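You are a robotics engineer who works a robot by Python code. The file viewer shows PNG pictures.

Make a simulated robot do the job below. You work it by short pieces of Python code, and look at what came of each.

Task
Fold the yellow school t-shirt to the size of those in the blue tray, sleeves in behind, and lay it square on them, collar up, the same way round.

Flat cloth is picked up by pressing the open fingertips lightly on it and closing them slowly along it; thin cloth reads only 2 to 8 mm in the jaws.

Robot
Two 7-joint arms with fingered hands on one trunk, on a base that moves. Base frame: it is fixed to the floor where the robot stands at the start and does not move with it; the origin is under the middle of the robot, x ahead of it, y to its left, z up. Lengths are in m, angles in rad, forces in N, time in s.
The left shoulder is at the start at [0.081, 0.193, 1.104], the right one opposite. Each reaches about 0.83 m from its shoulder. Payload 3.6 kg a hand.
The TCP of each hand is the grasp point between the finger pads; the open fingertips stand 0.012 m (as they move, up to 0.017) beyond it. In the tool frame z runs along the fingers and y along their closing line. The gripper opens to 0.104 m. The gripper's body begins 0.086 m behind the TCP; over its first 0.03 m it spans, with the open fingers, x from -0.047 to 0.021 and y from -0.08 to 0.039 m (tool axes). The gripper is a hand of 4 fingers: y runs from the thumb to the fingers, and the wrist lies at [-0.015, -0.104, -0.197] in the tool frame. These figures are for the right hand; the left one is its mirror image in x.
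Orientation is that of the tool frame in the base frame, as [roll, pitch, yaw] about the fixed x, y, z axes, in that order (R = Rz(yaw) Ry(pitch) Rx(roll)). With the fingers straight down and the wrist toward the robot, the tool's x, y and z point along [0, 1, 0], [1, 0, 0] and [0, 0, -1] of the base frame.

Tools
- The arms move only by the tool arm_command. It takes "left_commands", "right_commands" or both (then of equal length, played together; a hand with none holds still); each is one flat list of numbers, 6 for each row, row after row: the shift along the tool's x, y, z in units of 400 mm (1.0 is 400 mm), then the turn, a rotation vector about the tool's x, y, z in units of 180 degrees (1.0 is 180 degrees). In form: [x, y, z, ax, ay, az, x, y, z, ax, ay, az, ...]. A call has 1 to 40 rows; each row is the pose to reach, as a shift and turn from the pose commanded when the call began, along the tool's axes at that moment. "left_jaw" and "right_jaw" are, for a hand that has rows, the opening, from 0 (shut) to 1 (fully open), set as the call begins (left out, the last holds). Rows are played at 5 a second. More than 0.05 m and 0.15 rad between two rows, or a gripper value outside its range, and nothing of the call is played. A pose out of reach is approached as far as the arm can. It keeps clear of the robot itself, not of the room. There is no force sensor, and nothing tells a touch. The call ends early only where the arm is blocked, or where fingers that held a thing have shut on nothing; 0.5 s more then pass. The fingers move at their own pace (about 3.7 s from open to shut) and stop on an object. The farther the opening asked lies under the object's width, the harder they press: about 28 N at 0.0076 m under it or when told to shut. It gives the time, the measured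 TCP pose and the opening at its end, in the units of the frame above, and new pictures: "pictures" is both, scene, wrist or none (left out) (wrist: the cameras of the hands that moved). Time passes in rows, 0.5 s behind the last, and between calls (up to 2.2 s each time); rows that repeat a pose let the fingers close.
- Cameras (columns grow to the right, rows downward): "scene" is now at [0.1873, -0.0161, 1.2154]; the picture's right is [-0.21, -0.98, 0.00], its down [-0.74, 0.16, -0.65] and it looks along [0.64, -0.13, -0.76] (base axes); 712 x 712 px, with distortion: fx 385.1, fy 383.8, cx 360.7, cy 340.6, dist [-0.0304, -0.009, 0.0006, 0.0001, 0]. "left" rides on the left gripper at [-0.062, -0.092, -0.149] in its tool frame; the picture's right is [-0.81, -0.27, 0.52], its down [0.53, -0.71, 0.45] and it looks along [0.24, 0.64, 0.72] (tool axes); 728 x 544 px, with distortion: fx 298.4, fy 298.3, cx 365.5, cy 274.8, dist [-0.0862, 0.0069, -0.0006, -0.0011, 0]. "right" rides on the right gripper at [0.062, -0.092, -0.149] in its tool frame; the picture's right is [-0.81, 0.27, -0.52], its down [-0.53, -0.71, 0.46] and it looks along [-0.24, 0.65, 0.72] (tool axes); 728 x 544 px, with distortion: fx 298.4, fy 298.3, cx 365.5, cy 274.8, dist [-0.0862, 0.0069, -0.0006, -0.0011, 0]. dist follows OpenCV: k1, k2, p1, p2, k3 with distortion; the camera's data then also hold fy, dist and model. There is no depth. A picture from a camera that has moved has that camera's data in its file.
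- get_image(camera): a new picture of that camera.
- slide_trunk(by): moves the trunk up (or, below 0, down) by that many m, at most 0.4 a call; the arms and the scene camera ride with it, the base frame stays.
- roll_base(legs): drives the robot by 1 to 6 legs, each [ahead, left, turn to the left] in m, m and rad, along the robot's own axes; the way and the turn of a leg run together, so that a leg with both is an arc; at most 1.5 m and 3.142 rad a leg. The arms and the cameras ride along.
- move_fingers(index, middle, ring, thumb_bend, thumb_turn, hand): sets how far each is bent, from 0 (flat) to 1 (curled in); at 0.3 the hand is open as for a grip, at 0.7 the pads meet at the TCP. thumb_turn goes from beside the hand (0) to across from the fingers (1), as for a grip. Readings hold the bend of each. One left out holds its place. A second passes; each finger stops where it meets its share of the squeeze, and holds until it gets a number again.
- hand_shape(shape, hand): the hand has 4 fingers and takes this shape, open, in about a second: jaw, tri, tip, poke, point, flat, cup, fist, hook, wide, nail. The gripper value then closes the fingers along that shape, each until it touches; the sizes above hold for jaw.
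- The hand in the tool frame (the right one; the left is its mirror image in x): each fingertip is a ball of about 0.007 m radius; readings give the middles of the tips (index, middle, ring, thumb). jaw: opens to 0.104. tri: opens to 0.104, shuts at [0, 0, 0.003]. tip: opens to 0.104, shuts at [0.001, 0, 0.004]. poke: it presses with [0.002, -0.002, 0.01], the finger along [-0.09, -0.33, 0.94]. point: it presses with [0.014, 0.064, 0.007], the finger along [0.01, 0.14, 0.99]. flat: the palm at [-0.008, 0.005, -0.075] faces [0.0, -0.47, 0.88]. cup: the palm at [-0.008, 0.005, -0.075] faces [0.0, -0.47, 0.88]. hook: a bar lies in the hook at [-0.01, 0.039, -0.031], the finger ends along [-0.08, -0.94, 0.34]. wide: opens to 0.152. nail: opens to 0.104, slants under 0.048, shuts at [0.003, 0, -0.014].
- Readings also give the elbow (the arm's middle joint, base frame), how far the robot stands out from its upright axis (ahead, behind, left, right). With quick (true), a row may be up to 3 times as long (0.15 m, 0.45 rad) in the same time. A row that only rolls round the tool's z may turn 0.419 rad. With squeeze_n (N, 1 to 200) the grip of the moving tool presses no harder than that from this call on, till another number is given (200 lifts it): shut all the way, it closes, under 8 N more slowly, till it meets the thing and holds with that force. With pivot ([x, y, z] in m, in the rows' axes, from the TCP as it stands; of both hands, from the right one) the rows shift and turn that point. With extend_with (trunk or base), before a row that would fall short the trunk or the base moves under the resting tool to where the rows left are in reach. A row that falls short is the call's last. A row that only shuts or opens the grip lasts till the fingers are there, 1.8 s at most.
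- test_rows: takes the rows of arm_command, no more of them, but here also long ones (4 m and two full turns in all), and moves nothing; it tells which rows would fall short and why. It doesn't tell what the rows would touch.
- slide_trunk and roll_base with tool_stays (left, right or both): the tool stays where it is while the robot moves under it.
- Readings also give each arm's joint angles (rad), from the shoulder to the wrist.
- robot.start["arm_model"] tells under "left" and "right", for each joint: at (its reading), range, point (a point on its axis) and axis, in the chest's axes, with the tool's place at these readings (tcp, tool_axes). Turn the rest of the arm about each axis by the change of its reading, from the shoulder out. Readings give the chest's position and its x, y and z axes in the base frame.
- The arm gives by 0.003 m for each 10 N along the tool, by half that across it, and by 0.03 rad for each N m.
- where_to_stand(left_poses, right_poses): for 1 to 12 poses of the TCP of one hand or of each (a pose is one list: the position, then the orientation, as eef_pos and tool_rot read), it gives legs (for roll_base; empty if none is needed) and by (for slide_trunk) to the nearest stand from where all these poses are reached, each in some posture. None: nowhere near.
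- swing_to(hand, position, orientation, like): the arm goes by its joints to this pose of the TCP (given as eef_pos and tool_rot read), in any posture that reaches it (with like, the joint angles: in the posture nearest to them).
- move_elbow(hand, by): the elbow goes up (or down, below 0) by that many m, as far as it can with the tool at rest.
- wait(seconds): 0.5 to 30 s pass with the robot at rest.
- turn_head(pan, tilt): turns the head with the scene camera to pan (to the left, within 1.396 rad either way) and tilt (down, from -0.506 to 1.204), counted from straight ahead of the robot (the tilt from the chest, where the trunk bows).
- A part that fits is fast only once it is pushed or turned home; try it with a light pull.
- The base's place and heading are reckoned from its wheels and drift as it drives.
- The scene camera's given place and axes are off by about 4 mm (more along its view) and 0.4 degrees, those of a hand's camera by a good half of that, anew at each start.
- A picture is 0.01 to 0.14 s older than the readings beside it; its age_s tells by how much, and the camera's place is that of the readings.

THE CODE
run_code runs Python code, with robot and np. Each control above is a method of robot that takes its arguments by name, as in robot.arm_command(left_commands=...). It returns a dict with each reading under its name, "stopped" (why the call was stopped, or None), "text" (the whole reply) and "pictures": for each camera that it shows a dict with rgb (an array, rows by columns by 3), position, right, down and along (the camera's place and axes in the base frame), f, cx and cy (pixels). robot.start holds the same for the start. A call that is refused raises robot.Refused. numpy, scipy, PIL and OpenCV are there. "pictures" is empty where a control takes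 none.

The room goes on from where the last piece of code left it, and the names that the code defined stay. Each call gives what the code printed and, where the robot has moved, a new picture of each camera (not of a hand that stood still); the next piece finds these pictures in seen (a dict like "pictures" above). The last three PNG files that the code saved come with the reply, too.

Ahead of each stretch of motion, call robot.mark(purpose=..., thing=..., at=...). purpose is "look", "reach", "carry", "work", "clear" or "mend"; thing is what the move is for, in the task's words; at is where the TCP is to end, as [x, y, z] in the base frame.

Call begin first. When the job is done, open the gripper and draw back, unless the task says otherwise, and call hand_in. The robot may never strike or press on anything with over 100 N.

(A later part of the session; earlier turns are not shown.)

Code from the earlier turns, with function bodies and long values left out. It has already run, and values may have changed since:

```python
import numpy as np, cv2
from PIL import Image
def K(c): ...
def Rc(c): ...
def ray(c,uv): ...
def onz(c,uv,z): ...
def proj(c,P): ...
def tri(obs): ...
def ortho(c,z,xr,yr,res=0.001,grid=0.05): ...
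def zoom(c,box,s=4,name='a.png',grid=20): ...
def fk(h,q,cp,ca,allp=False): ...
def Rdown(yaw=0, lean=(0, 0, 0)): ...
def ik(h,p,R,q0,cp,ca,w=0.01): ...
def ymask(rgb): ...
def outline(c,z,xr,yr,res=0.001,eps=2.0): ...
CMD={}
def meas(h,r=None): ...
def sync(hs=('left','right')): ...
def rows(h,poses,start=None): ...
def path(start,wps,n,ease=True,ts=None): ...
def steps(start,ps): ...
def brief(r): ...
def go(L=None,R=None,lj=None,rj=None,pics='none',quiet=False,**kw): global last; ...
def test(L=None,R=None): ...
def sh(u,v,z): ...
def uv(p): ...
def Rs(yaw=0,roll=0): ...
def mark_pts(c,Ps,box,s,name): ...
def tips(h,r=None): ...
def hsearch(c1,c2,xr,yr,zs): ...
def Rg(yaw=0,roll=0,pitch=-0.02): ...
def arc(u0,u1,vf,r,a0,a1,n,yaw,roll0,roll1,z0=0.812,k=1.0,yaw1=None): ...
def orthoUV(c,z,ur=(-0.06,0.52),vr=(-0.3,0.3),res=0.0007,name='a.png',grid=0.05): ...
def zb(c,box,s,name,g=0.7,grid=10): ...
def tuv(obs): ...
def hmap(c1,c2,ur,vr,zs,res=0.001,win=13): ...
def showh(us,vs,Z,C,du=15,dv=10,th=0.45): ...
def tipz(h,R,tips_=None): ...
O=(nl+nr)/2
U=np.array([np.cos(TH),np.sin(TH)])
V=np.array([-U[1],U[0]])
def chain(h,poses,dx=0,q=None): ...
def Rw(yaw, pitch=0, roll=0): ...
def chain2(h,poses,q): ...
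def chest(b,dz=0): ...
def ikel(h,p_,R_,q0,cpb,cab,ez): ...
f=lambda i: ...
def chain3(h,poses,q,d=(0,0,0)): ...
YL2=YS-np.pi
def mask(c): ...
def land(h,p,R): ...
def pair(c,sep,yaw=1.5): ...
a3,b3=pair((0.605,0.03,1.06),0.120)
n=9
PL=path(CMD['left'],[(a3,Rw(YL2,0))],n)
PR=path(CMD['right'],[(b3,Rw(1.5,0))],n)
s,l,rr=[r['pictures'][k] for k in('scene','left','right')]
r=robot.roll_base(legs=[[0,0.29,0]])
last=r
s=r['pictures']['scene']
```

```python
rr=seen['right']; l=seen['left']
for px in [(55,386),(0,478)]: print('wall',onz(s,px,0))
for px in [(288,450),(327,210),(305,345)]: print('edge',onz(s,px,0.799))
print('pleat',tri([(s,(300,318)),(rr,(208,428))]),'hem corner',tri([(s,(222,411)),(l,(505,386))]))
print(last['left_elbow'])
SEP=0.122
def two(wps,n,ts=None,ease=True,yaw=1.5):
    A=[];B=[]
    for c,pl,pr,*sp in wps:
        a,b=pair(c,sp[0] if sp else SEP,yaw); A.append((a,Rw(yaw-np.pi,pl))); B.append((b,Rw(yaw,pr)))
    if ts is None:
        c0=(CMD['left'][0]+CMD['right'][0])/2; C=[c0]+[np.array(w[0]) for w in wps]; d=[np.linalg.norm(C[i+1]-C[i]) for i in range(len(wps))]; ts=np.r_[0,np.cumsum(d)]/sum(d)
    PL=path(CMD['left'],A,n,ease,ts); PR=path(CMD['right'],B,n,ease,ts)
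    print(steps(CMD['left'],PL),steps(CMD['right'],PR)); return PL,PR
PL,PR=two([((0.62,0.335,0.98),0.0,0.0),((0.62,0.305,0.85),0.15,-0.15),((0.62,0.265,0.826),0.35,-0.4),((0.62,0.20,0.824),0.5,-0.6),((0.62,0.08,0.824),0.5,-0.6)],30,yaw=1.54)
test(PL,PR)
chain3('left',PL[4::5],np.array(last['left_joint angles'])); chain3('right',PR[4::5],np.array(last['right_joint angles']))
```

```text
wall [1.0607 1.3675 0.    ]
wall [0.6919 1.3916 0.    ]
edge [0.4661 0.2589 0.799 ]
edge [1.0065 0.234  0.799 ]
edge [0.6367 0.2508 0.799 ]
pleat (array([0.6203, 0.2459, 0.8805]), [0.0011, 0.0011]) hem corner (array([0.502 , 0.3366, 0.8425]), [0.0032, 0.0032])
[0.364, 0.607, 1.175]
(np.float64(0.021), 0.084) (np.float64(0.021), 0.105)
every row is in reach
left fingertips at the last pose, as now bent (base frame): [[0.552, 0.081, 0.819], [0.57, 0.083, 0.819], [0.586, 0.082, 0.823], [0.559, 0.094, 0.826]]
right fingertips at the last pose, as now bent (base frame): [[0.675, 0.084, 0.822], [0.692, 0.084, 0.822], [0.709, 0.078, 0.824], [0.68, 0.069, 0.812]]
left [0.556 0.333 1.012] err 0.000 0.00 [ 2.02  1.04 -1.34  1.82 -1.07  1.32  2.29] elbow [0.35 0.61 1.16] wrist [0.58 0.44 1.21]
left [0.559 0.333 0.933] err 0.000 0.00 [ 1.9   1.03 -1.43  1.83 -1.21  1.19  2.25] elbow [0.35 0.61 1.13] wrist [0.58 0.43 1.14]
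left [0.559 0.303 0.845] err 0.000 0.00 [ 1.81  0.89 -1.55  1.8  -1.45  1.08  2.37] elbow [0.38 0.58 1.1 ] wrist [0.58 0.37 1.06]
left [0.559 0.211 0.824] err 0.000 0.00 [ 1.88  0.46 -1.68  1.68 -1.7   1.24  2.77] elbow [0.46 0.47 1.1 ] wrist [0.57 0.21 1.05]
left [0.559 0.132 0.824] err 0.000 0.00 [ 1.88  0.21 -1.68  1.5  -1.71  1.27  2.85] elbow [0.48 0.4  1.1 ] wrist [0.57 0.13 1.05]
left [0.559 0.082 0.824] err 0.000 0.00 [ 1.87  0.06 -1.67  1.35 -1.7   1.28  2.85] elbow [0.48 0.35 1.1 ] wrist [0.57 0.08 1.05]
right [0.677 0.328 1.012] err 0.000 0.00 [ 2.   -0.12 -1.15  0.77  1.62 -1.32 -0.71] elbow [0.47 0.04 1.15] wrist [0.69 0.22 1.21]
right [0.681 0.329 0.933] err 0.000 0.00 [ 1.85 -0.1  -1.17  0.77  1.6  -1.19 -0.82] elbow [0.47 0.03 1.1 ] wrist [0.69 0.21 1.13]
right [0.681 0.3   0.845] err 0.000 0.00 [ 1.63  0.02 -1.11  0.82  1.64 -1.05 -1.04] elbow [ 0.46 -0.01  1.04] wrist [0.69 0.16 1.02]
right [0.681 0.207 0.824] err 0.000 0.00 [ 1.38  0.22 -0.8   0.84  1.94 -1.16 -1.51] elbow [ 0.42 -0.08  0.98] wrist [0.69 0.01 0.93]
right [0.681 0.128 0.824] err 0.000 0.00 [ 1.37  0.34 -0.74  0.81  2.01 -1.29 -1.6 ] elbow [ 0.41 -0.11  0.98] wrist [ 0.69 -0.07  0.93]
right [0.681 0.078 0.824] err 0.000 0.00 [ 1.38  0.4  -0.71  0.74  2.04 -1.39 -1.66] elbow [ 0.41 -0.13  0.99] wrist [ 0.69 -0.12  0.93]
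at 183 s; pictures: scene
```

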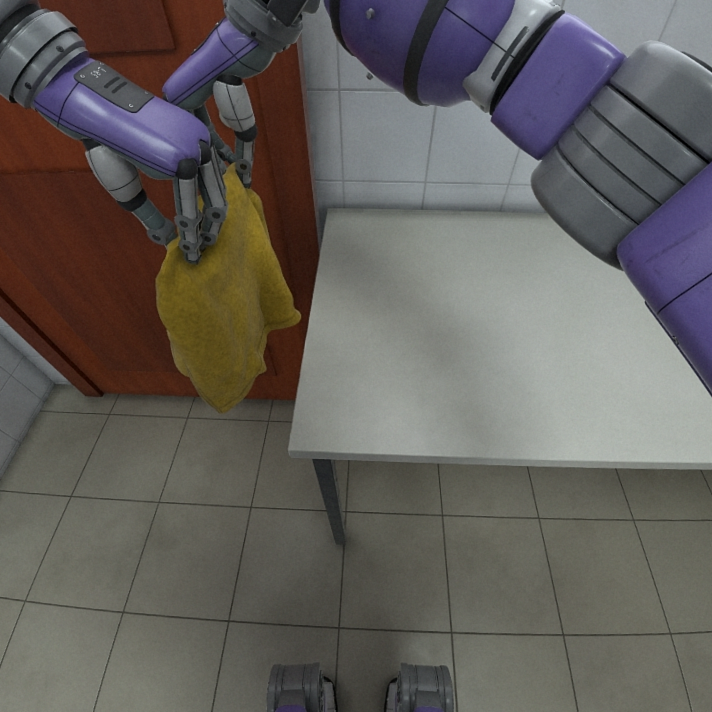

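```python
PL,PR=two([((0.62,0.337,0.98),0.0,0.0),((0.62,0.31,0.85),0.15,-0.15),((0.62,0.265,0.826),0.35,-0.4),((0.617,0.185,0.823),0.5,-0.6)],24,yaw=1.52)
robot.mark(purpose='mend',thing='yellow t-shirt',at=[0.61,0.08,0.823])
r=go(PL,PR,pics='both')
s,l,rr=[r['pictures'][k] for k in('scene','left','right')]
zb(s,(250,270,430,450),5,'a.png')
```

```text
(np.float64(0.021), 0.07) (np.float64(0.021), 0.087)
t 188.0 stopped None
left [0.5558 0.1891 0.8229] err [-0.0003  0.001  -0.0001] rerr [-0.     0.002 -0.001] w 0.0 q [1.876, 0.384, -1.676, 1.639, -1.716, 1.269, 2.796]
    tips [[-0.0055, 0.004, 0.0039], [0.0119, 0.0022, 0.0047], [0.0284, 0.0, 0.0008], [-0.0002, -0.0109, 0.0041]]
right [0.6779 0.1829 0.823 ] err [-0.     0.001  0.   ] rerr [-0.004 -0.001 -0.005] w 0.0 q [1.407, 0.342, -0.967, 0.909, 2.154, -1.082, -1.559]
    tips [[0.0056, 0.0045, 0.0045], [-0.0107, 0.0041, 0.0052], [-0.028, -0.0015, 0.0002], [0.0004, -0.0136, 0.0035]]
chest [0.1511, 0.1693, 1.1698]
at 188 s; pictures: scene, right, left, a.png
```

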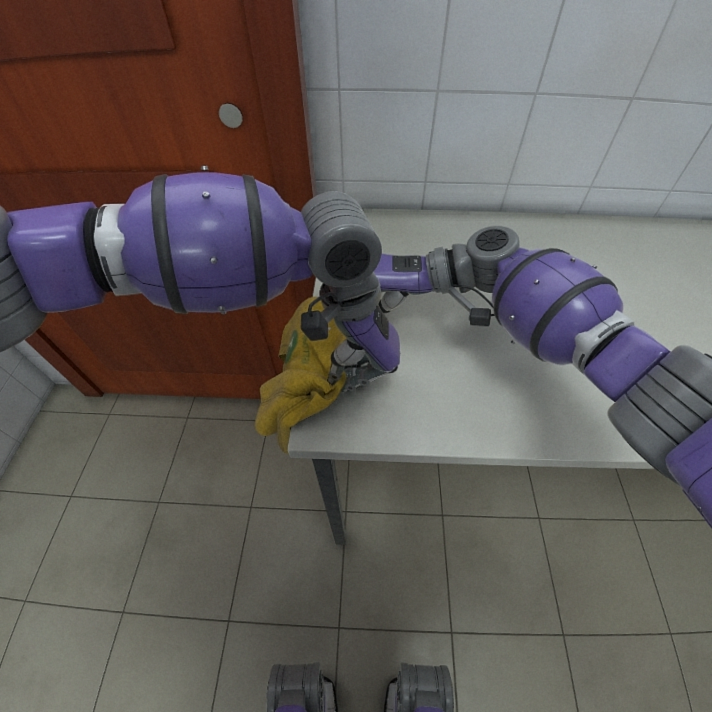

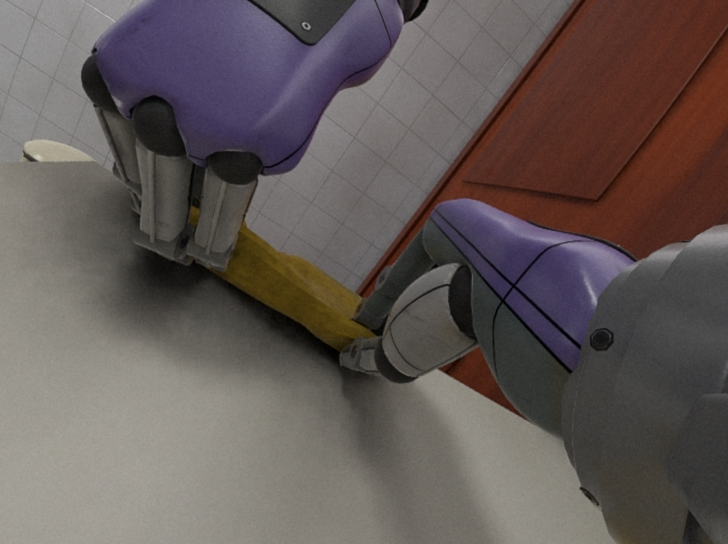

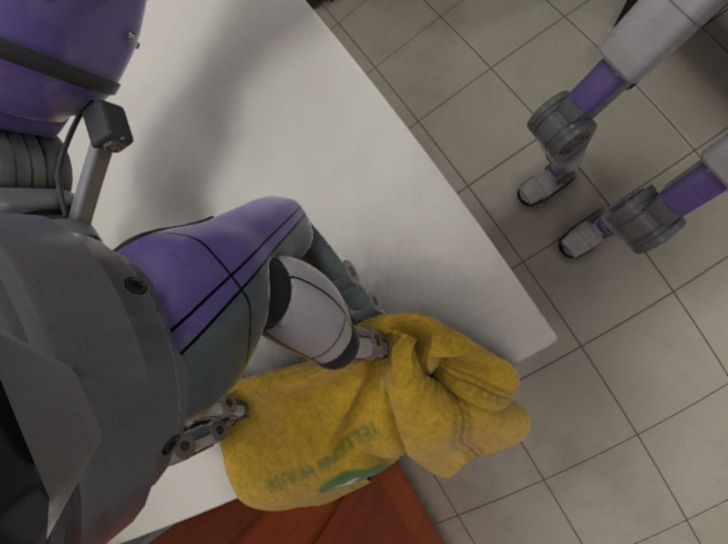

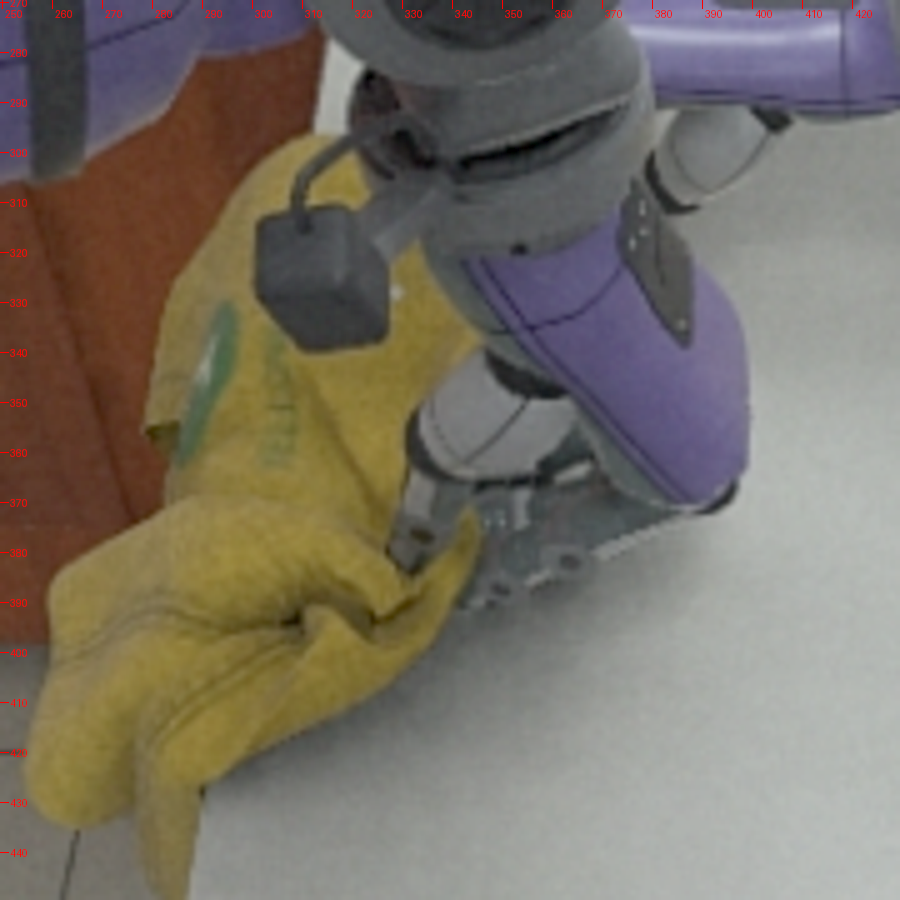

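```python
PL,PR=two([((0.625,0.10,0.823),0.5,-0.6),((0.665,0.0,0.823),0.4,-0.6)],13,yaw=1.54)
test(PL,PR)
chain3('left',PL[-1:],np.array(last['left_joint angles'])); chain3('right',PR[-1:],np.array(last['right_joint angles']))
```

```text
(np.float64(0.019), 0.018) (np.float64(0.019), 0.004)
right hand would fall short: row 9, 10, 11, 12, 13 (row 9: the arm is stretched; short by 0.005 m and 0.0 rad; the last pose is in reach with the trunk moved by -0.2 m; with extend_with the robot looks for a place from which the rows are in reach)
left fingertips at the last pose, as now bent (base frame): [[0.597, 0.0, 0.818], [0.615, 0.002, 0.818], [0.631, 0.002, 0.822], [0.604, 0.014, 0.824]]
right fingertips at the last pose, as now bent (base frame): [[0.721, 0.004, 0.822], [0.737, 0.004, 0.821], [0.754, -0.003, 0.822], [0.726, -0.011, 0.812]]
left [0.604 0.002 0.823] err 0.000 0.00 [ 1.83 -0.24 -1.59  0.8  -1.63  1.23  2.57] elbow [0.46 0.26 1.09] wrist [0.62 0.02 1.05]
right [ 0.726 -0.002  0.823] err 0.016 0.09 [ 1.61  0.34 -0.76  0.19  2.06 -1.56 -1.94] elbow [ 0.45 -0.11  1.05] wrist [ 0.7  -0.19  0.94]
at 189 s; pictures: scene
```

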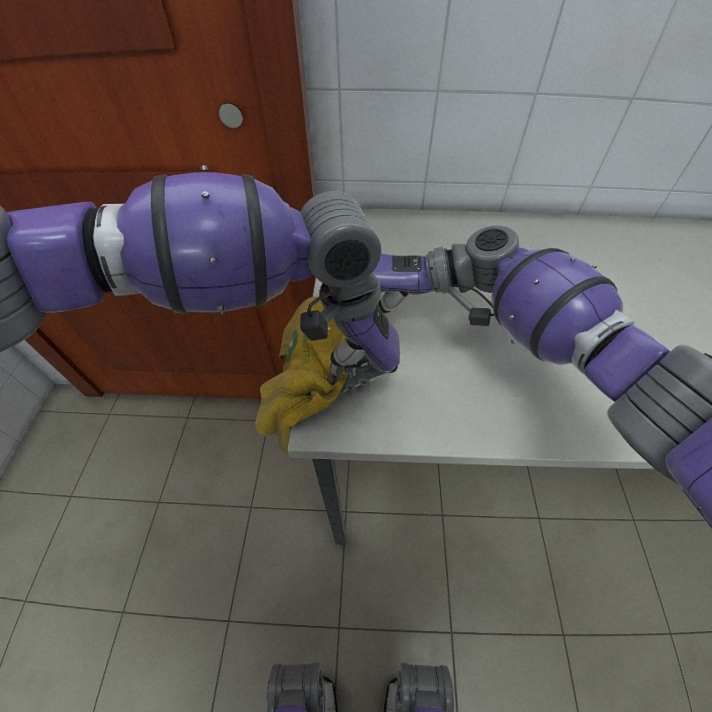

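```python
robot.mark(purpose='mend',thing='yellow t-shirt',at=[0.665,-0.03,0.823])
r=robot.roll_base(legs=[[0.055,-0.215,0]]); last=r; sync(); brief(r); print(r['robot x, y, heading'])
s=r['pictures']['scene']
cpb=np.array(last['chest position']); cab=np.array(last['chest axes'])
zb(s,(190,270,400,470),5,'a.png')
```

```text
t 192.0 stopped None
left [ 0.6092 -0.0276  0.8231] err [0. 0. 0.] rerr [0. 0. 0.] w 0.0 q [1.876, 0.386, -1.676, 1.641, -1.716, 1.269, 2.796]
    tips [[-0.0055, 0.004, 0.0039], [0.0119, 0.0022, 0.0047], [0.0284, 0.0, 0.0008], [-0.0002, -0.0109, 0.0041]]
right [ 0.7313 -0.0335  0.8231] err [0. 0. 0.] rerr [0. 0. 0.] w 0.0 q [1.407, 0.342, -0.967, 0.908, 2.154, -1.084, -1.559]
    tips [[0.0056, 0.0045, 0.0045], [-0.0107, 0.0041, 0.0052], [-0.028, -0.0015, 0.0002], [0.0004, -0.0136, 0.0035]]
chest [0.2044, -0.047, 1.1698]
[0.1516, -0.0432, -0.009]
at 192 s; pictures: scene, right, left, a.png
```

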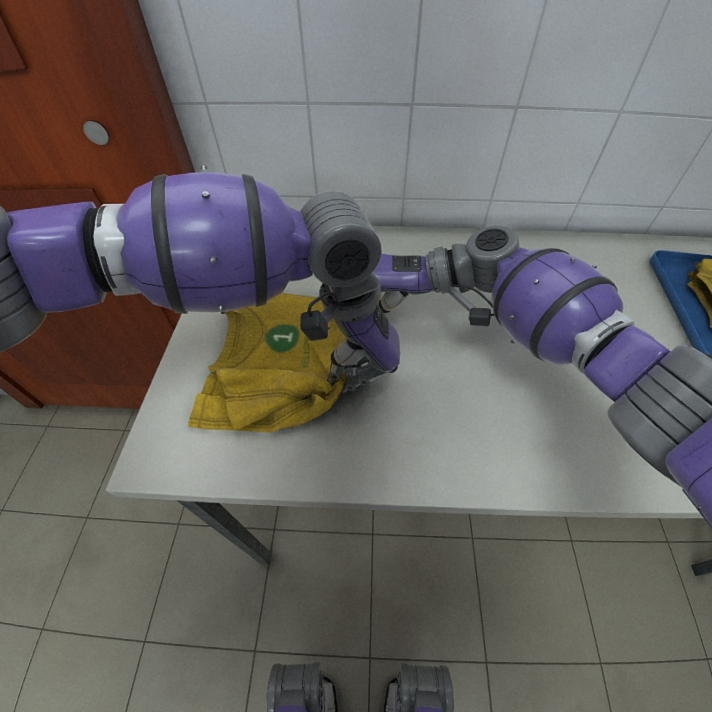

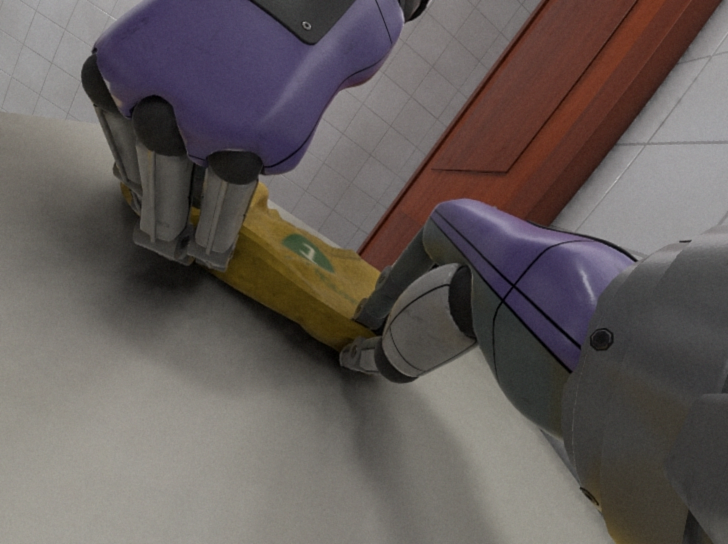

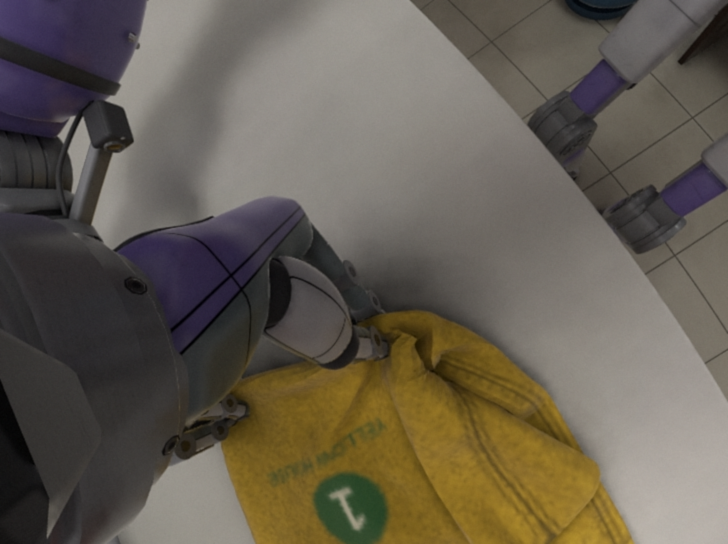

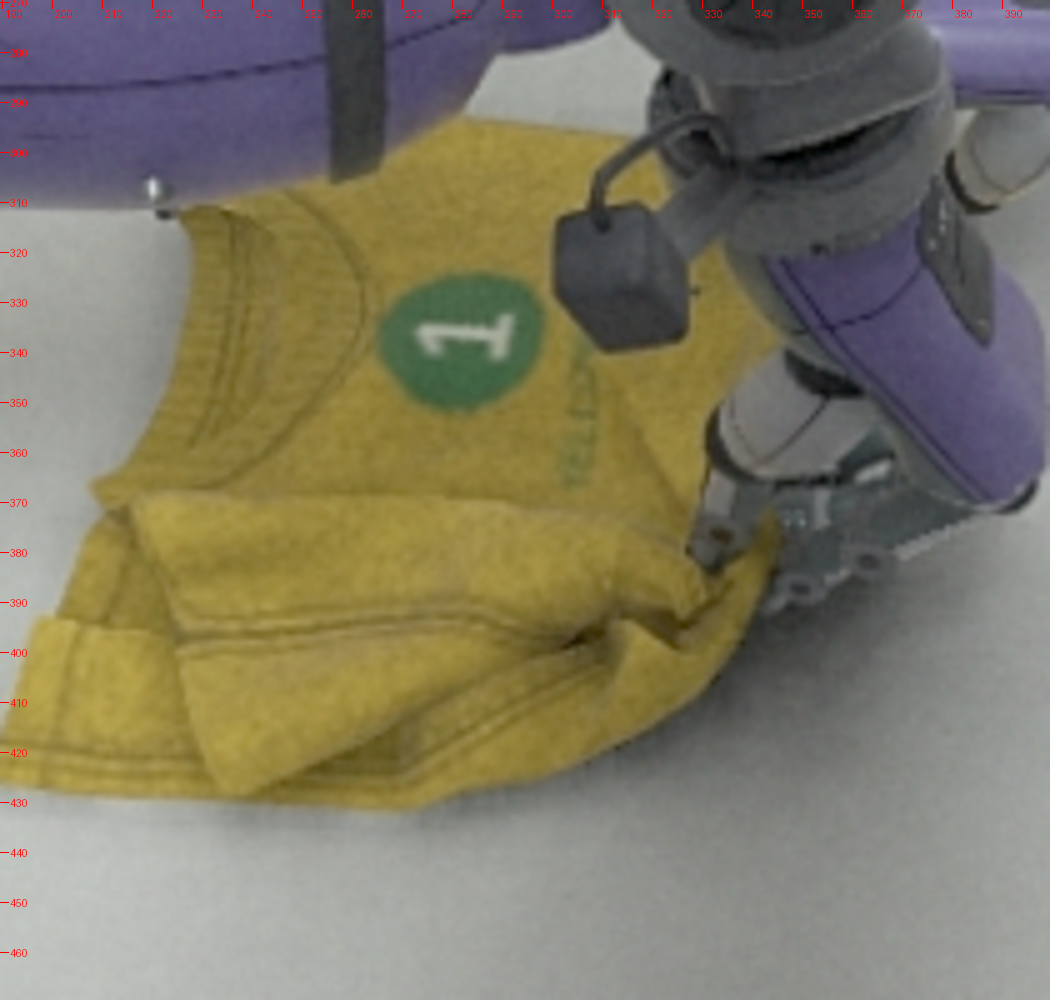

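```python
l=seen['left']; rr=seen['right']
im=ortho(s,0.81,(0.50,0.80),(-0.08,0.24),0.0003,grid=0.02); a=np.array(im)/255.; Image.fromarray((np.clip((a*1.35)**0.9,0,1)*255).astype(np.uint8)).save('a.png')
im=ortho(l,0.815,(0.50,0.80),(-0.08,0.24),0.0003,grid=0.02); a=np.array(im)/255.; Image.fromarray((np.clip((a*1.35)**0.9,0,1)*255).astype(np.uint8)).save('b.png')
```

```text
at 192 s; pictures: a.png, b.png
```

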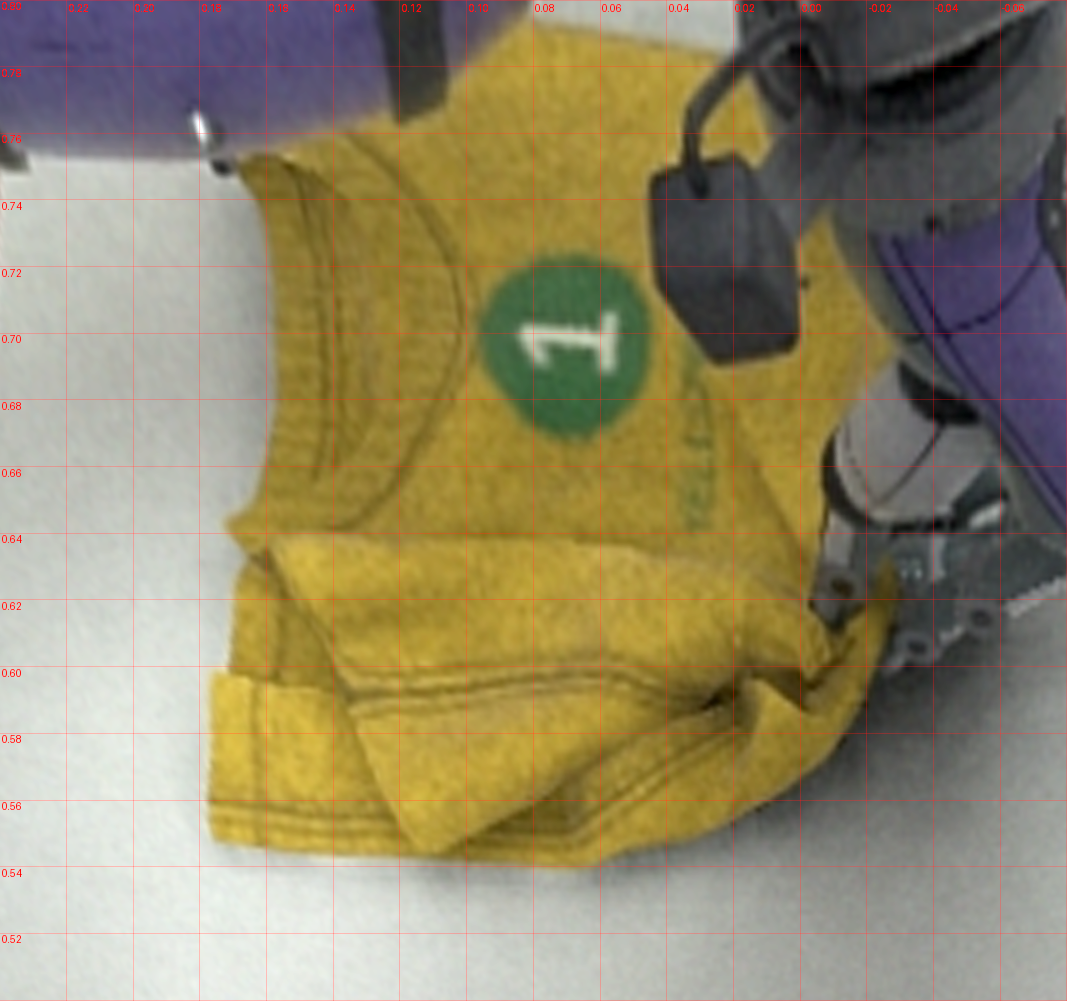

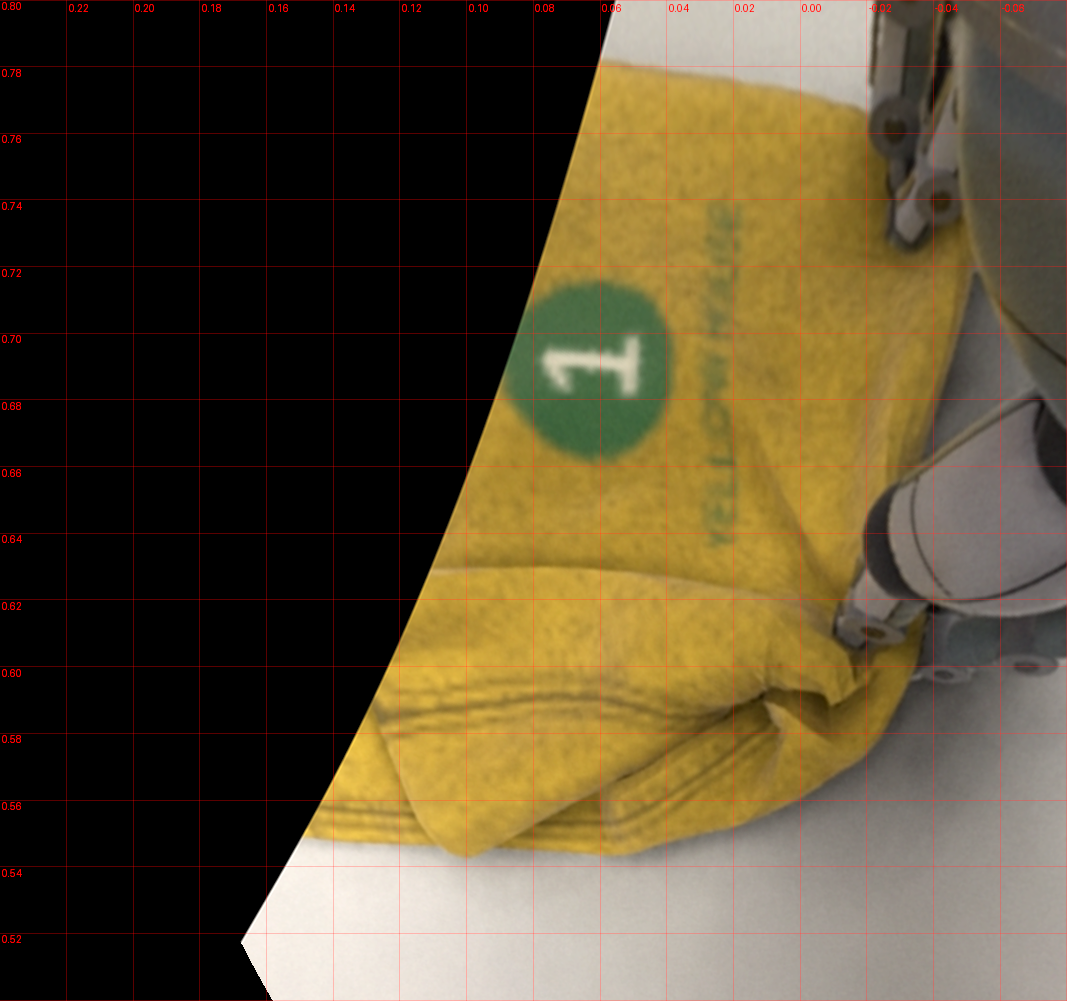

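```python
pl,Rl=CMD['left']; pr,Rr=CMD['right']
n=22; ts=[0,0.27,0.42,0.62,1]
PL=path(CMD['left'],[(pl+[0,-0.008,0.004],Rl),(pl+[0,-0.035,0.008],Rl),(pl+[-0.005,-0.03,0.075],Rw(YL2,0.2)),((0.56,0.15,0.93),Rw(YL2,-0.15))],n,ts=ts,ease=False)
PR=path(CMD['right'],[(pr+[0,-0.008,0.004],Rr),(pr+[0,-0.035,0.008],Rr),(pr+[0,-0.03,0.075],Rw(1.5,-0.3)),((0.715,0.0,0.93),Rw(1.5,0.05))],n,ts=ts,ease=False)
print(steps(CMD['left'],PL),steps(CMD['right'],PR)); test(PL,PR)
```

```text
(np.float64(0.04), 0.068) (np.float64(0.02), 0.067)
every row is in reach
left fingertips at the last pose, as now bent (base frame): [[0.553, 0.146, 0.926], [0.571, 0.146, 0.925], [0.587, 0.148, 0.929], [0.56, 0.16, 0.924]]
right fingertips at the last pose, as now bent (base frame): [[0.71, 0.004, 0.926], [0.726, 0.003, 0.925], [0.743, -0.003, 0.93], [0.714, -0.014, 0.927]]
at 192 s; pictures: scene
```

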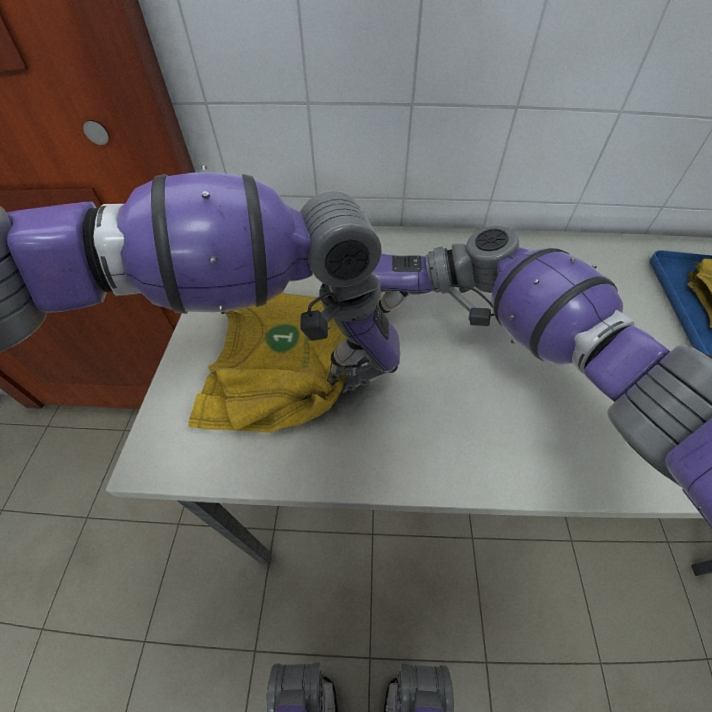

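```python
robot.mark(purpose='mend',thing='yellow t-shirt',at=[0.56,0.15,0.93])
r=go(PL,PR,lj=0.4,rj=0.4,pics='both')
s,l,rr=[r['pictures'][k] for k in('scene','left','right')]
def oshow(c,z,xr,yr,res,name,grid=0.02,g=1.35):
    im=ortho(c,z,xr,yr,res,grid=grid); a=np.array(im)/255.; Image.fromarray((np.clip((a*g)**0.9,0,1)*255).astype(np.uint8)).save(name)
oshow(s,0.81,(0.50,0.84),(-0.10,0.24),0.00033,'a.png'); oshow(l,0.81,(0.50,0.84),(-0.10,0.24),0.00033,'b.png')
```

```text
t 197.7 stopped None
left [0.56   0.1497 0.9301] err [ 0.     -0.0003  0.0001] rerr [-0.002 -0.002  0.001] w 0.0414 q [1.634, 1.269, -1.22, 1.936, -1.0, 1.15, 1.988]
    tips [[-0.006, 0.0286, 0.0036], [0.0105, 0.0279, 0.0038], [0.0282, 0.0292, 0.0006], [0.0001, -0.0286, 0.0029]]
right [ 0.7154 -0.0007  0.9299] err [ 0.0004 -0.0007 -0.0001] rerr [ 0.003 -0.002 -0.003] w 0.0418 q [1.878, 0.286, -1.33, 1.232, 1.677, -1.187, -0.646]
    tips [[0.0066, 0.0279, 0.0046], [-0.0115, 0.0282, 0.0035], [-0.0279, 0.0277, 0.0], [0.0002, -0.029, 0.003]]
chest [0.2046, -0.0477, 1.1699]
at 198 s; pictures: scene, right, left, a.png, b.png
```

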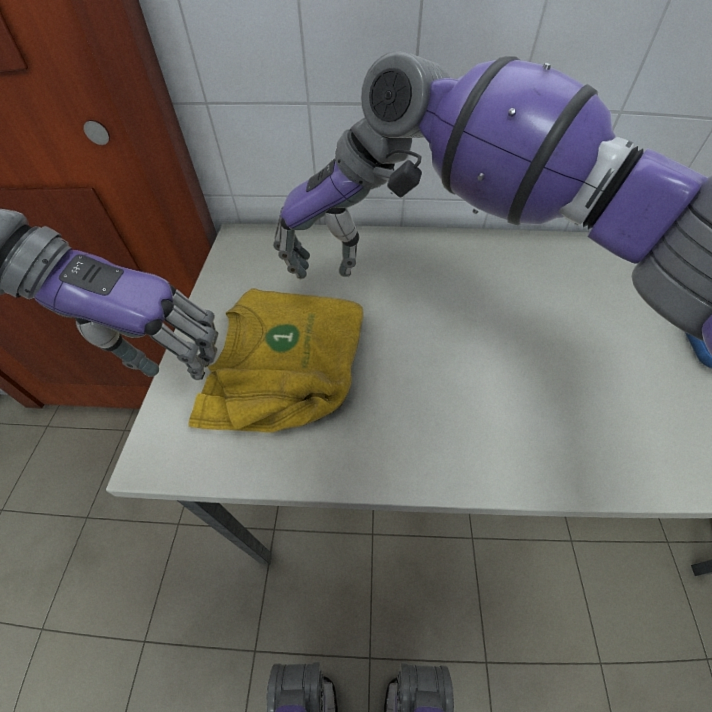

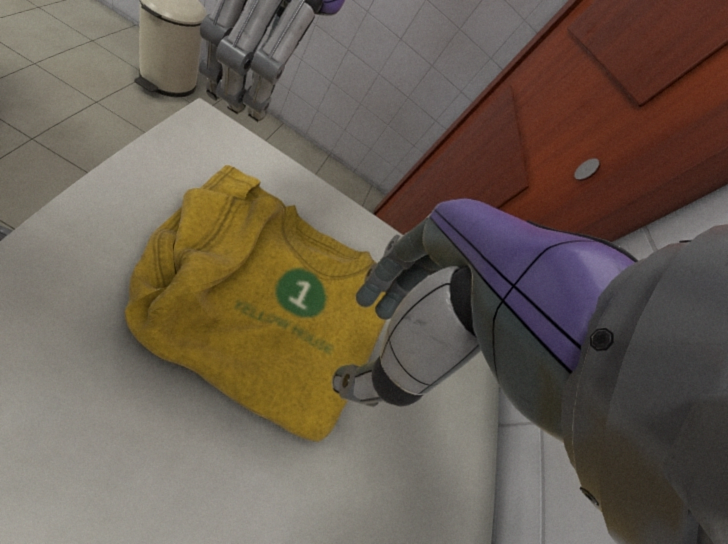

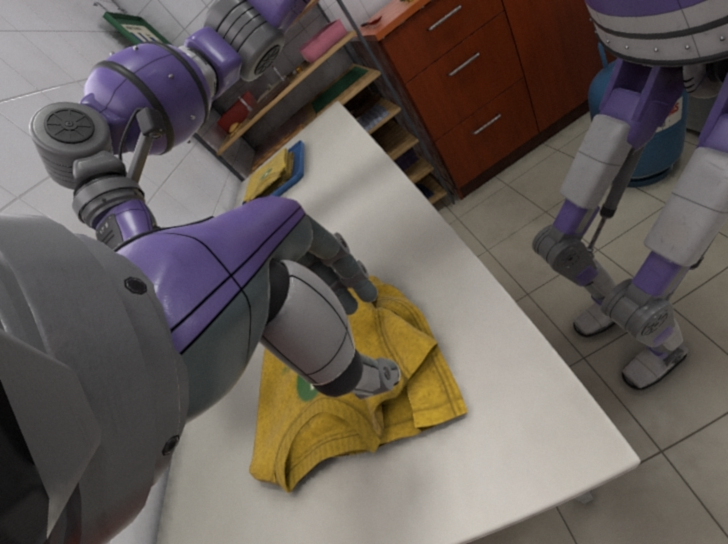

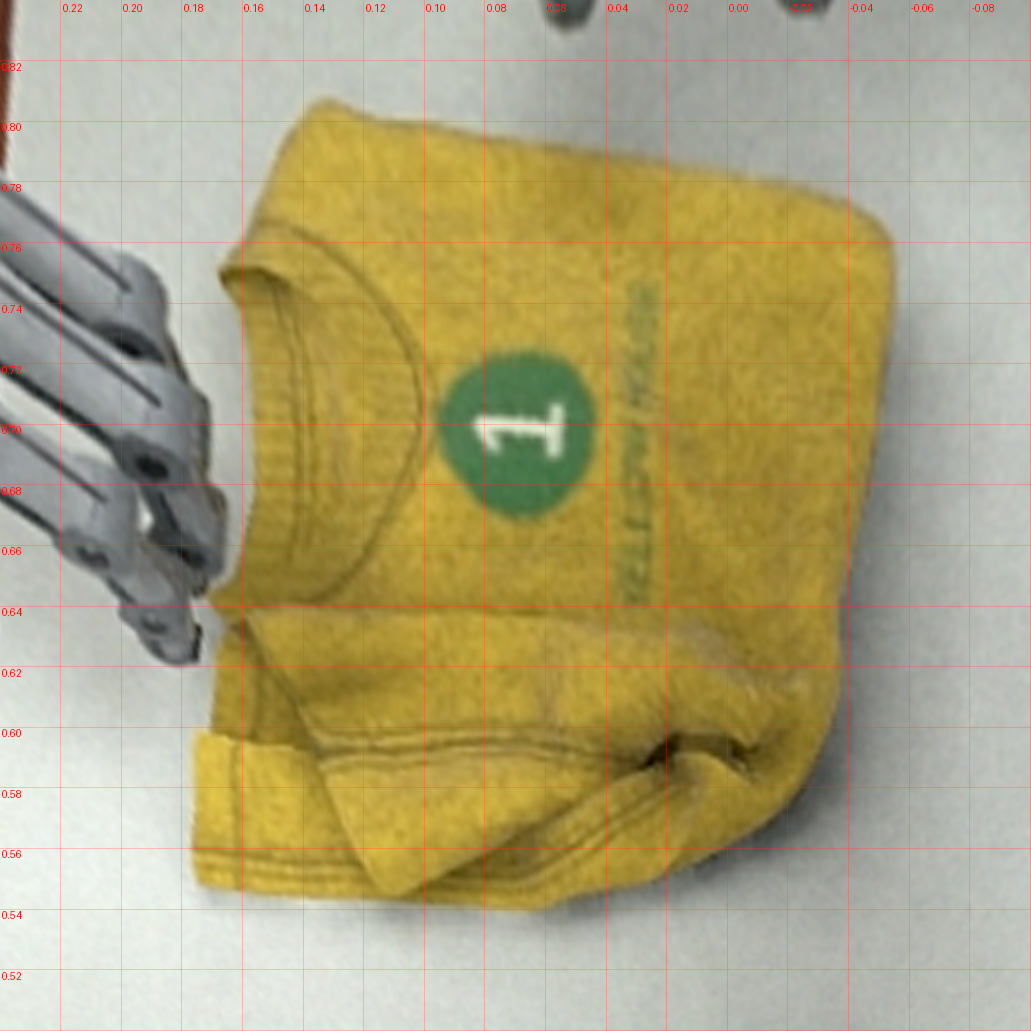

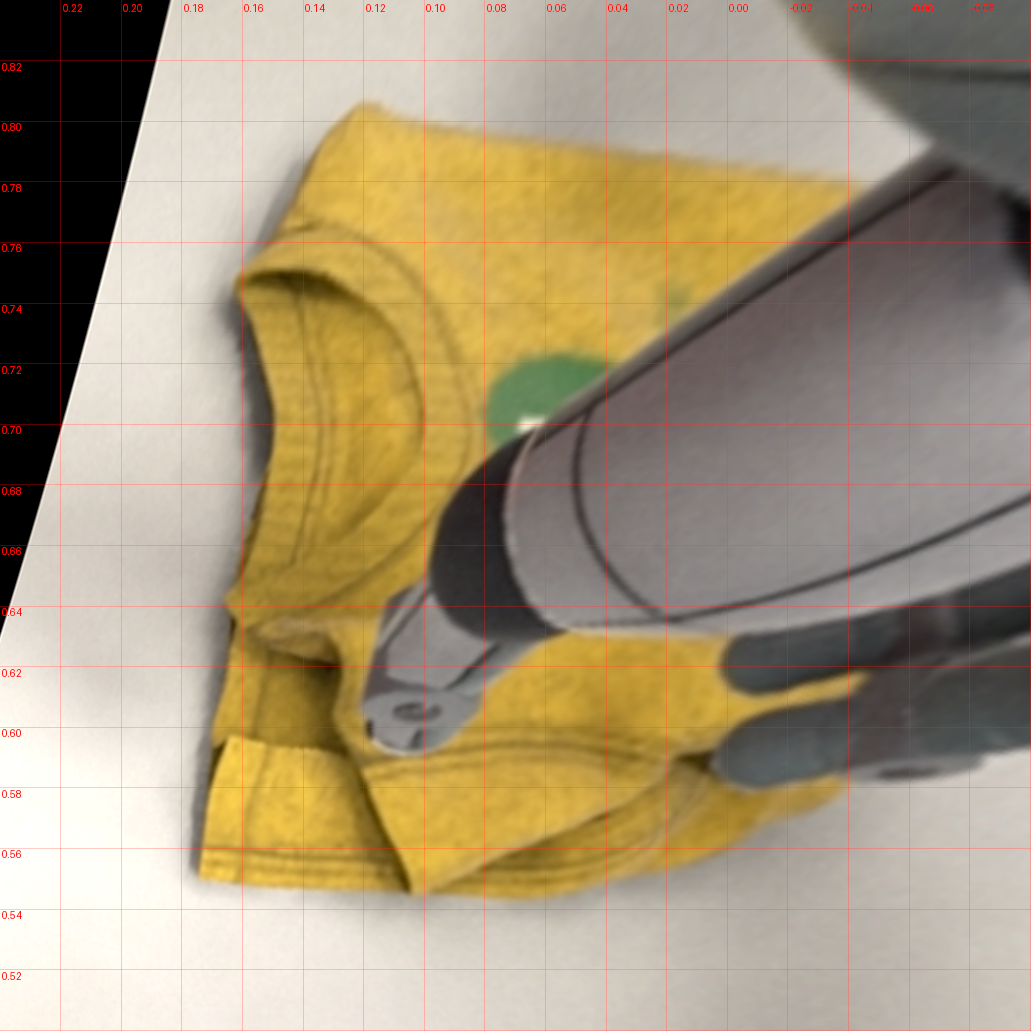

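```python
def o2px(c,z,xy): return proj(c,[[xy[0],xy[1],z]])[0]
def T2(a,b,c1=None,c2=None,z=0.81):
    c1=c1 or s; c2=c2 or l
    return tri([(c1,o2px(c1,z,a)),(c2,o2px(c2,z,b))])
for nm,a,b in [('far shoulder',(0.807,0.132),(0.806,0.119)),('far neck',(0.751,0.167),(0.748,0.162)),('near neck',(0.642,0.171),(0.641,0.165)),('armhole top',(0.588,0.134),(0.585,0.120)),('sleeve fold',(0.545,0.110),(0.545,0.104)),('hem corner',(0.548,0.175),(0.550,0.174)),('hem flap',(0.598,0.174),(0.597,0.164)),('neck low',(0.70,0.101),(0.70,0.084))]:
    print(nm,T2(a,b))
def hxy(c1,c2,xr,yr,zs=np.arange(0.80,0.86,0.002),du=15,dv=15,th=0.4):
    global O,U,V
    sv=(O,U,V); O=np.zeros(2);U=np.array([1.,0]);V=np.array([0,1.])
    try: showh(*hmap(c1,c2,xr,yr,zs),du=du,dv=dv,th=th)
    finally: O,U,V=sv
hxy(s,rr,(0.53,0.81),(-0.07,0.19))
zb(l,(230,330,480,510),4,'a.png')
```

```text
far shoulder (array([0.7917, 0.1264, 0.8233]), [0.0009, 0.0009])
far neck (array([0.7443, 0.164 , 0.8156]), [0.0011, 0.0011])
near neck (array([0.6373, 0.1678, 0.8168]), [0.0, 0.0])
armhole top (array([0.5803, 0.1284, 0.8242]), [0.0004, 0.0004])
sleeve fold (array([0.5433, 0.108 , 0.8154]), [0.0009, 0.0009])
hem corner (array([0.5489, 0.1746, 0.8104]), [0.0011, 0.0011])
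hem flap (array([0.5924, 0.1687, 0.8209]), [0.0007, 0.0007])
neck low (array([0.6873, 0.0958, 0.8261]), [0.0003, 0.0003])
       185  170  155  140  125  110   95   80   65   50   35   20    5  -10  -25  -40  -55
  805   18    .    .    .    6    6    .    .    .   24    .    .    .    .    .   56   16
  790    .    .    .    .    .    .    .   18    .    .    .    .    .    .    .    .    .
  775    .    .    .    .    .    .   14    .   18    .    .    .   46    .    .   16    .
  760    .    .    .    .    .    .   52   38    .   18   20    .    .    .    .   20    6
  745    .   12    .    .    .    .    .   54   18   20   18    .    .    .   26   26    0
  730    .    .    .   28   28   24   22   20   20   20   18   18   20   22   22   28    0
  715    .    .    8    8    .   22   20   22   20   20   20   18   16   22   22   22    0
  700    .    .    8    8    .   16   16   22   22   18   20   22   18   22   22   22   10
  685    .    .    6    6    .   16   20   20   22   18   14   22   16    .   24   24    6
  670    .    .    2    .   34    .   22   20   20   22   14   14   16    .   24   24   26
  655    .    .    .    .    .    .    .   18   18   58    0    0   14   16   26   26   56
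  640    .    .    .    .   18   26   28   26   24   26   10   10    .   16    4    2   58
  625   24    .    .    .   30   30   28   26   26   26    .    .   14   14   12    4   10
  610    0    0    .   28    .   24   52   50    .    .    .    .    .    .    .   10    8
  595    .    .   18   16   34   18   18   18   18   26    .    .   28   26   28   30   24
  580    4    .    .    .    .    .   18   18   20   26   22    .    .   26   22   26   34
  565    0    2   26    .   16   48    .    .   22   24   24    .    8   12   16   14    .
  550    2    0    .    .    .    8   12   14    .    .    .    .    6    8    8    .    .
  535    .    .    .    2    2    2   10    8    0    2    4    4    4    0    .    .    .
at 198 s; pictures: a.png
```

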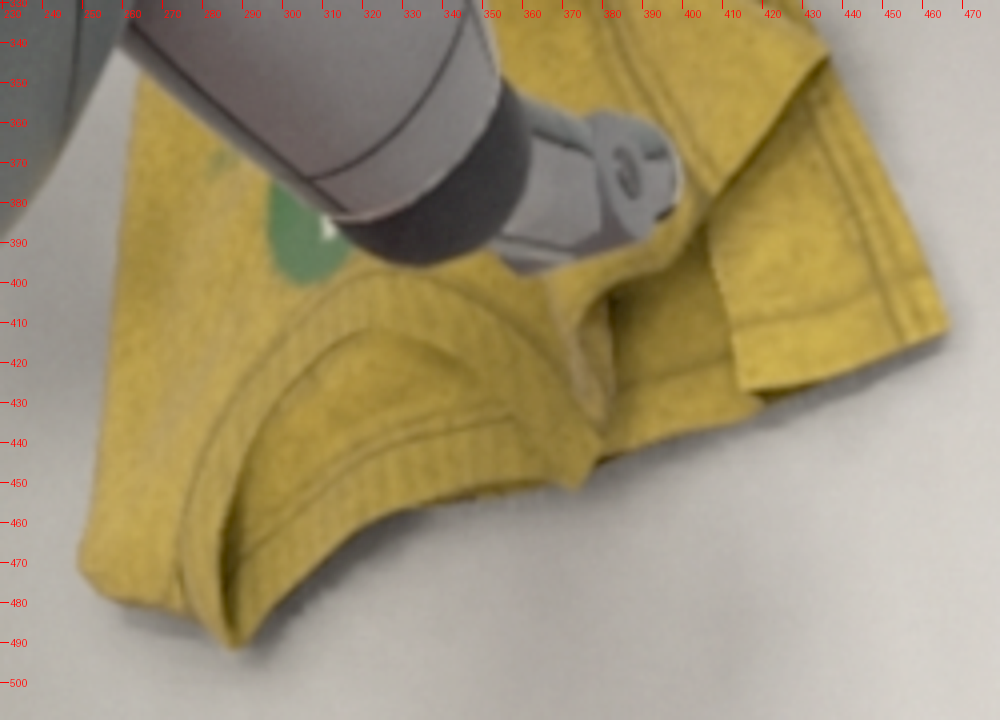

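```python
cpb=np.array(last['chest position']); cab=np.array(last['chest axes'])
qL=np.array(last['left_joint angles']); qR=np.array(last['right_joint angles'])
for d in [np.array([0.06,0.06,0]),np.array([0.06,0.06,-0.06])]:
    print(d)
    chain3('left',[((0.608,0.127,0.832),Rw(YL2,-0.5)),((0.595,-0.04,0.96),Rw(YL2,0)),((0.585,-0.23,0.825),Rw(YL2,0.5))],qL,d)
    chain3('right',[((0.762,0.14,0.826),Rw(1.45,0.5)),((0.765,-0.05,0.97),Rw(1.5,0)),((0.755,-0.26,0.825),Rw(1.5,-0.6))],qR,d)
print(last['stands out'])
```

```text
[0.06 0.06 0.  ]
left [0.608 0.127 0.832] err 0.000 0.00 [ 1.25  1.09 -1.19  1.79 -0.77  0.9   1.56] elbow [0.41 0.47 1.04] wrist [0.64 0.31 0.96]
left [ 0.595 -0.04   0.96 ] err 0.000 0.00 [ 1.84  0.55 -1.32  2.05 -1.58  1.14  2.95] elbow [0.56 0.34 1.1 ] wrist [0.62 0.06 1.16]
left [ 0.585 -0.23   0.825] err 0.005 0.03 [ 1.71 -0.37 -1.53  1.1  -1.93  1.39  2.97] elbow [0.54 0.06 1.06] wrist [ 0.6  -0.22  1.05]
right [0.762 0.14  0.826] err 0.001 0.01 [ 1.85 -0.37 -1.57  0.42  1.5  -1.29 -0.68] elbow [ 0.55 -0.04  1.1 ] wrist [0.77 0.14 1.05]
right [ 0.765 -0.05   0.97 ] err 0.000 0.00 [ 1.85  0.58 -1.19  1.42  1.78 -1.3  -0.74] elbow [ 0.55 -0.33  1.11] wrist [ 0.77 -0.16  1.17]
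right [ 0.755 -0.26   0.825] err 0.000 0.00 [ 1.44  0.64 -0.79  0.47  2.22 -1.69 -1.91] elbow [ 0.5  -0.35  1.02] wrist [ 0.76 -0.46  0.93]
[ 0.06  0.06 -0.06]
left [0.608 0.127 0.832] err 0.000 0.00 [ 1.36  1.16 -1.18  1.91 -0.76  0.91  1.7 ] elbow [0.41 0.48 1.01] wrist [0.64 0.31 0.96]
left [ 0.595 -0.04   0.96 ] err 0.000 0.00 [ 2.07  0.56 -1.38  2.03 -1.38  1.11  2.97] elbow [0.56 0.34 1.11] wrist [0.62 0.06 1.16]
left [ 0.585 -0.23   0.825] err 0.006 0.04 [ 1.78 -0.37 -1.42  1.15 -1.89  1.51  2.97] elbow [0.55 0.06 1.02] wrist [ 0.6  -0.22  1.05]
right [0.762 0.14  0.826] err 0.000 0.00 [ 1.96 -0.32 -1.53  0.54  1.53 -1.4  -0.61] elbow [ 0.57 -0.06  1.07] wrist [0.78 0.14 1.05]
right [ 0.765 -0.05   0.97 ] err 0.000 0.00 [ 1.95  0.56 -1.14  1.4   1.81 -1.41 -0.69] elbow [ 0.56 -0.33  1.08] wrist [ 0.77 -0.16  1.17]
right [ 0.755 -0.26   0.825] err 0.000 0.00 [ 1.42  0.78 -0.75  0.78  2.26 -1.63 -1.7 ] elbow [ 0.48 -0.39  0.97] wrist [ 0.76 -0.46  0.93]
[0.63, 0.26, 0.55, 0.33]
at 198 s; pictures: none, as the robot has not moved
```

```python
d=np.array([0.07,0.07,0])
chain3('left',[((0.608,0.127,0.832),Rw(YL2,-0.5)),((0.595,-0.04,0.96),Rw(-1.8,0)),((0.585,-0.225,0.825),Rw(-1.75,0.3))],qL,d)
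chain3('right',[((0.762,0.14,0.826),Rw(1.45,0.45)),((0.765,-0.05,0.97),Rw(1.5,0)),((0.755,-0.25,0.825),Rw(1.5,-0.45))],qR,d)
robot.mark(purpose='mend',thing='yellow t-shirt',at=[0.762,0.14,0.826])
r=robot.roll_base(legs=[[0.07,0.07,0]]); last=r; sync(); brief(r); print(r['robot x, y, heading'])
cpb=np.array(last['chest position']); cab=np.array(last['chest axes'])
s=r['pictures']['scene']; l=robot.get_image(camera='left')['pictures']['left']; rr=robot.get_image(camera='right')['pictures']['right']
oshow(s,0.822,(0.50,0.84),(-0.10,0.24),0.00033,'a.png'); oshow(l,0.822,(0.50,0.84),(-0.10,0.24),0.00033,'b.png')
```

```text
left [0.608 0.127 0.832] err 0.000 0.00 [ 1.24  1.09 -1.2   1.84 -0.79  0.85  1.58] elbow [0.42 0.48 1.04] wrist [0.64 0.31 0.96]
left [ 0.595 -0.04   0.96 ] err 0.000 0.00 [ 1.9   0.51 -1.39  2.   -1.45  1.11  2.78] elbow [0.58 0.34 1.12] wrist [0.63 0.06 1.16]
left [ 0.585 -0.225  0.825] err 0.000 0.00 [ 1.82 -0.28 -1.68  1.24 -1.72  1.12  2.93] elbow [0.57 0.1  1.08] wrist [ 0.61 -0.19  1.04]
right [0.762 0.14  0.826] err 0.000 0.00 [ 1.85 -0.2  -1.57  0.73  1.49 -1.27 -0.54] elbow [ 0.58 -0.08  1.09] wrist [0.78 0.13 1.05]
right [ 0.765 -0.05   0.97 ] err 0.000 0.00 [ 1.85  0.63 -1.21  1.48  1.79 -1.29 -0.73] elbow [ 0.55 -0.34  1.11] wrist [ 0.77 -0.16  1.17]
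right [ 0.755 -0.25   0.825] err 0.000 0.00 [ 1.38  0.8  -0.86  0.84  2.21 -1.5  -1.75] elbow [ 0.48 -0.38  1.02] wrist [ 0.76 -0.43  0.96]
t 199.3 stopped None
left [0.6314 0.2181 0.9296] err [0. 0. 0.] rerr [0. 0. 0.] w 0.0414 q [1.637, 1.265, -1.222, 1.936, -1.005, 1.152, 1.995]
    tips [[-0.006, 0.0286, 0.0036], [0.0105, 0.0279, 0.0038], [0.0282, 0.0292, 0.0006], [0.0001, -0.0286, 0.0029]]
right [0.7865 0.0679 0.9297] err [0. 0. 0.] rerr [0. 0. 0.] w 0.0418 q [1.876, 0.288, -1.33, 1.234, 1.677, -1.185, -0.646]
    tips [[0.0066, 0.0279, 0.0046], [-0.0115, 0.0282, 0.0035], [-0.0279, 0.0277, 0.0], [0.0002, -0.029, 0.003]]
chest [0.2757, 0.0216, 1.1699]
[0.2194, 0.0211, -0.01]
at 199 s; pictures: scene, right, left, a.png, b.png
```

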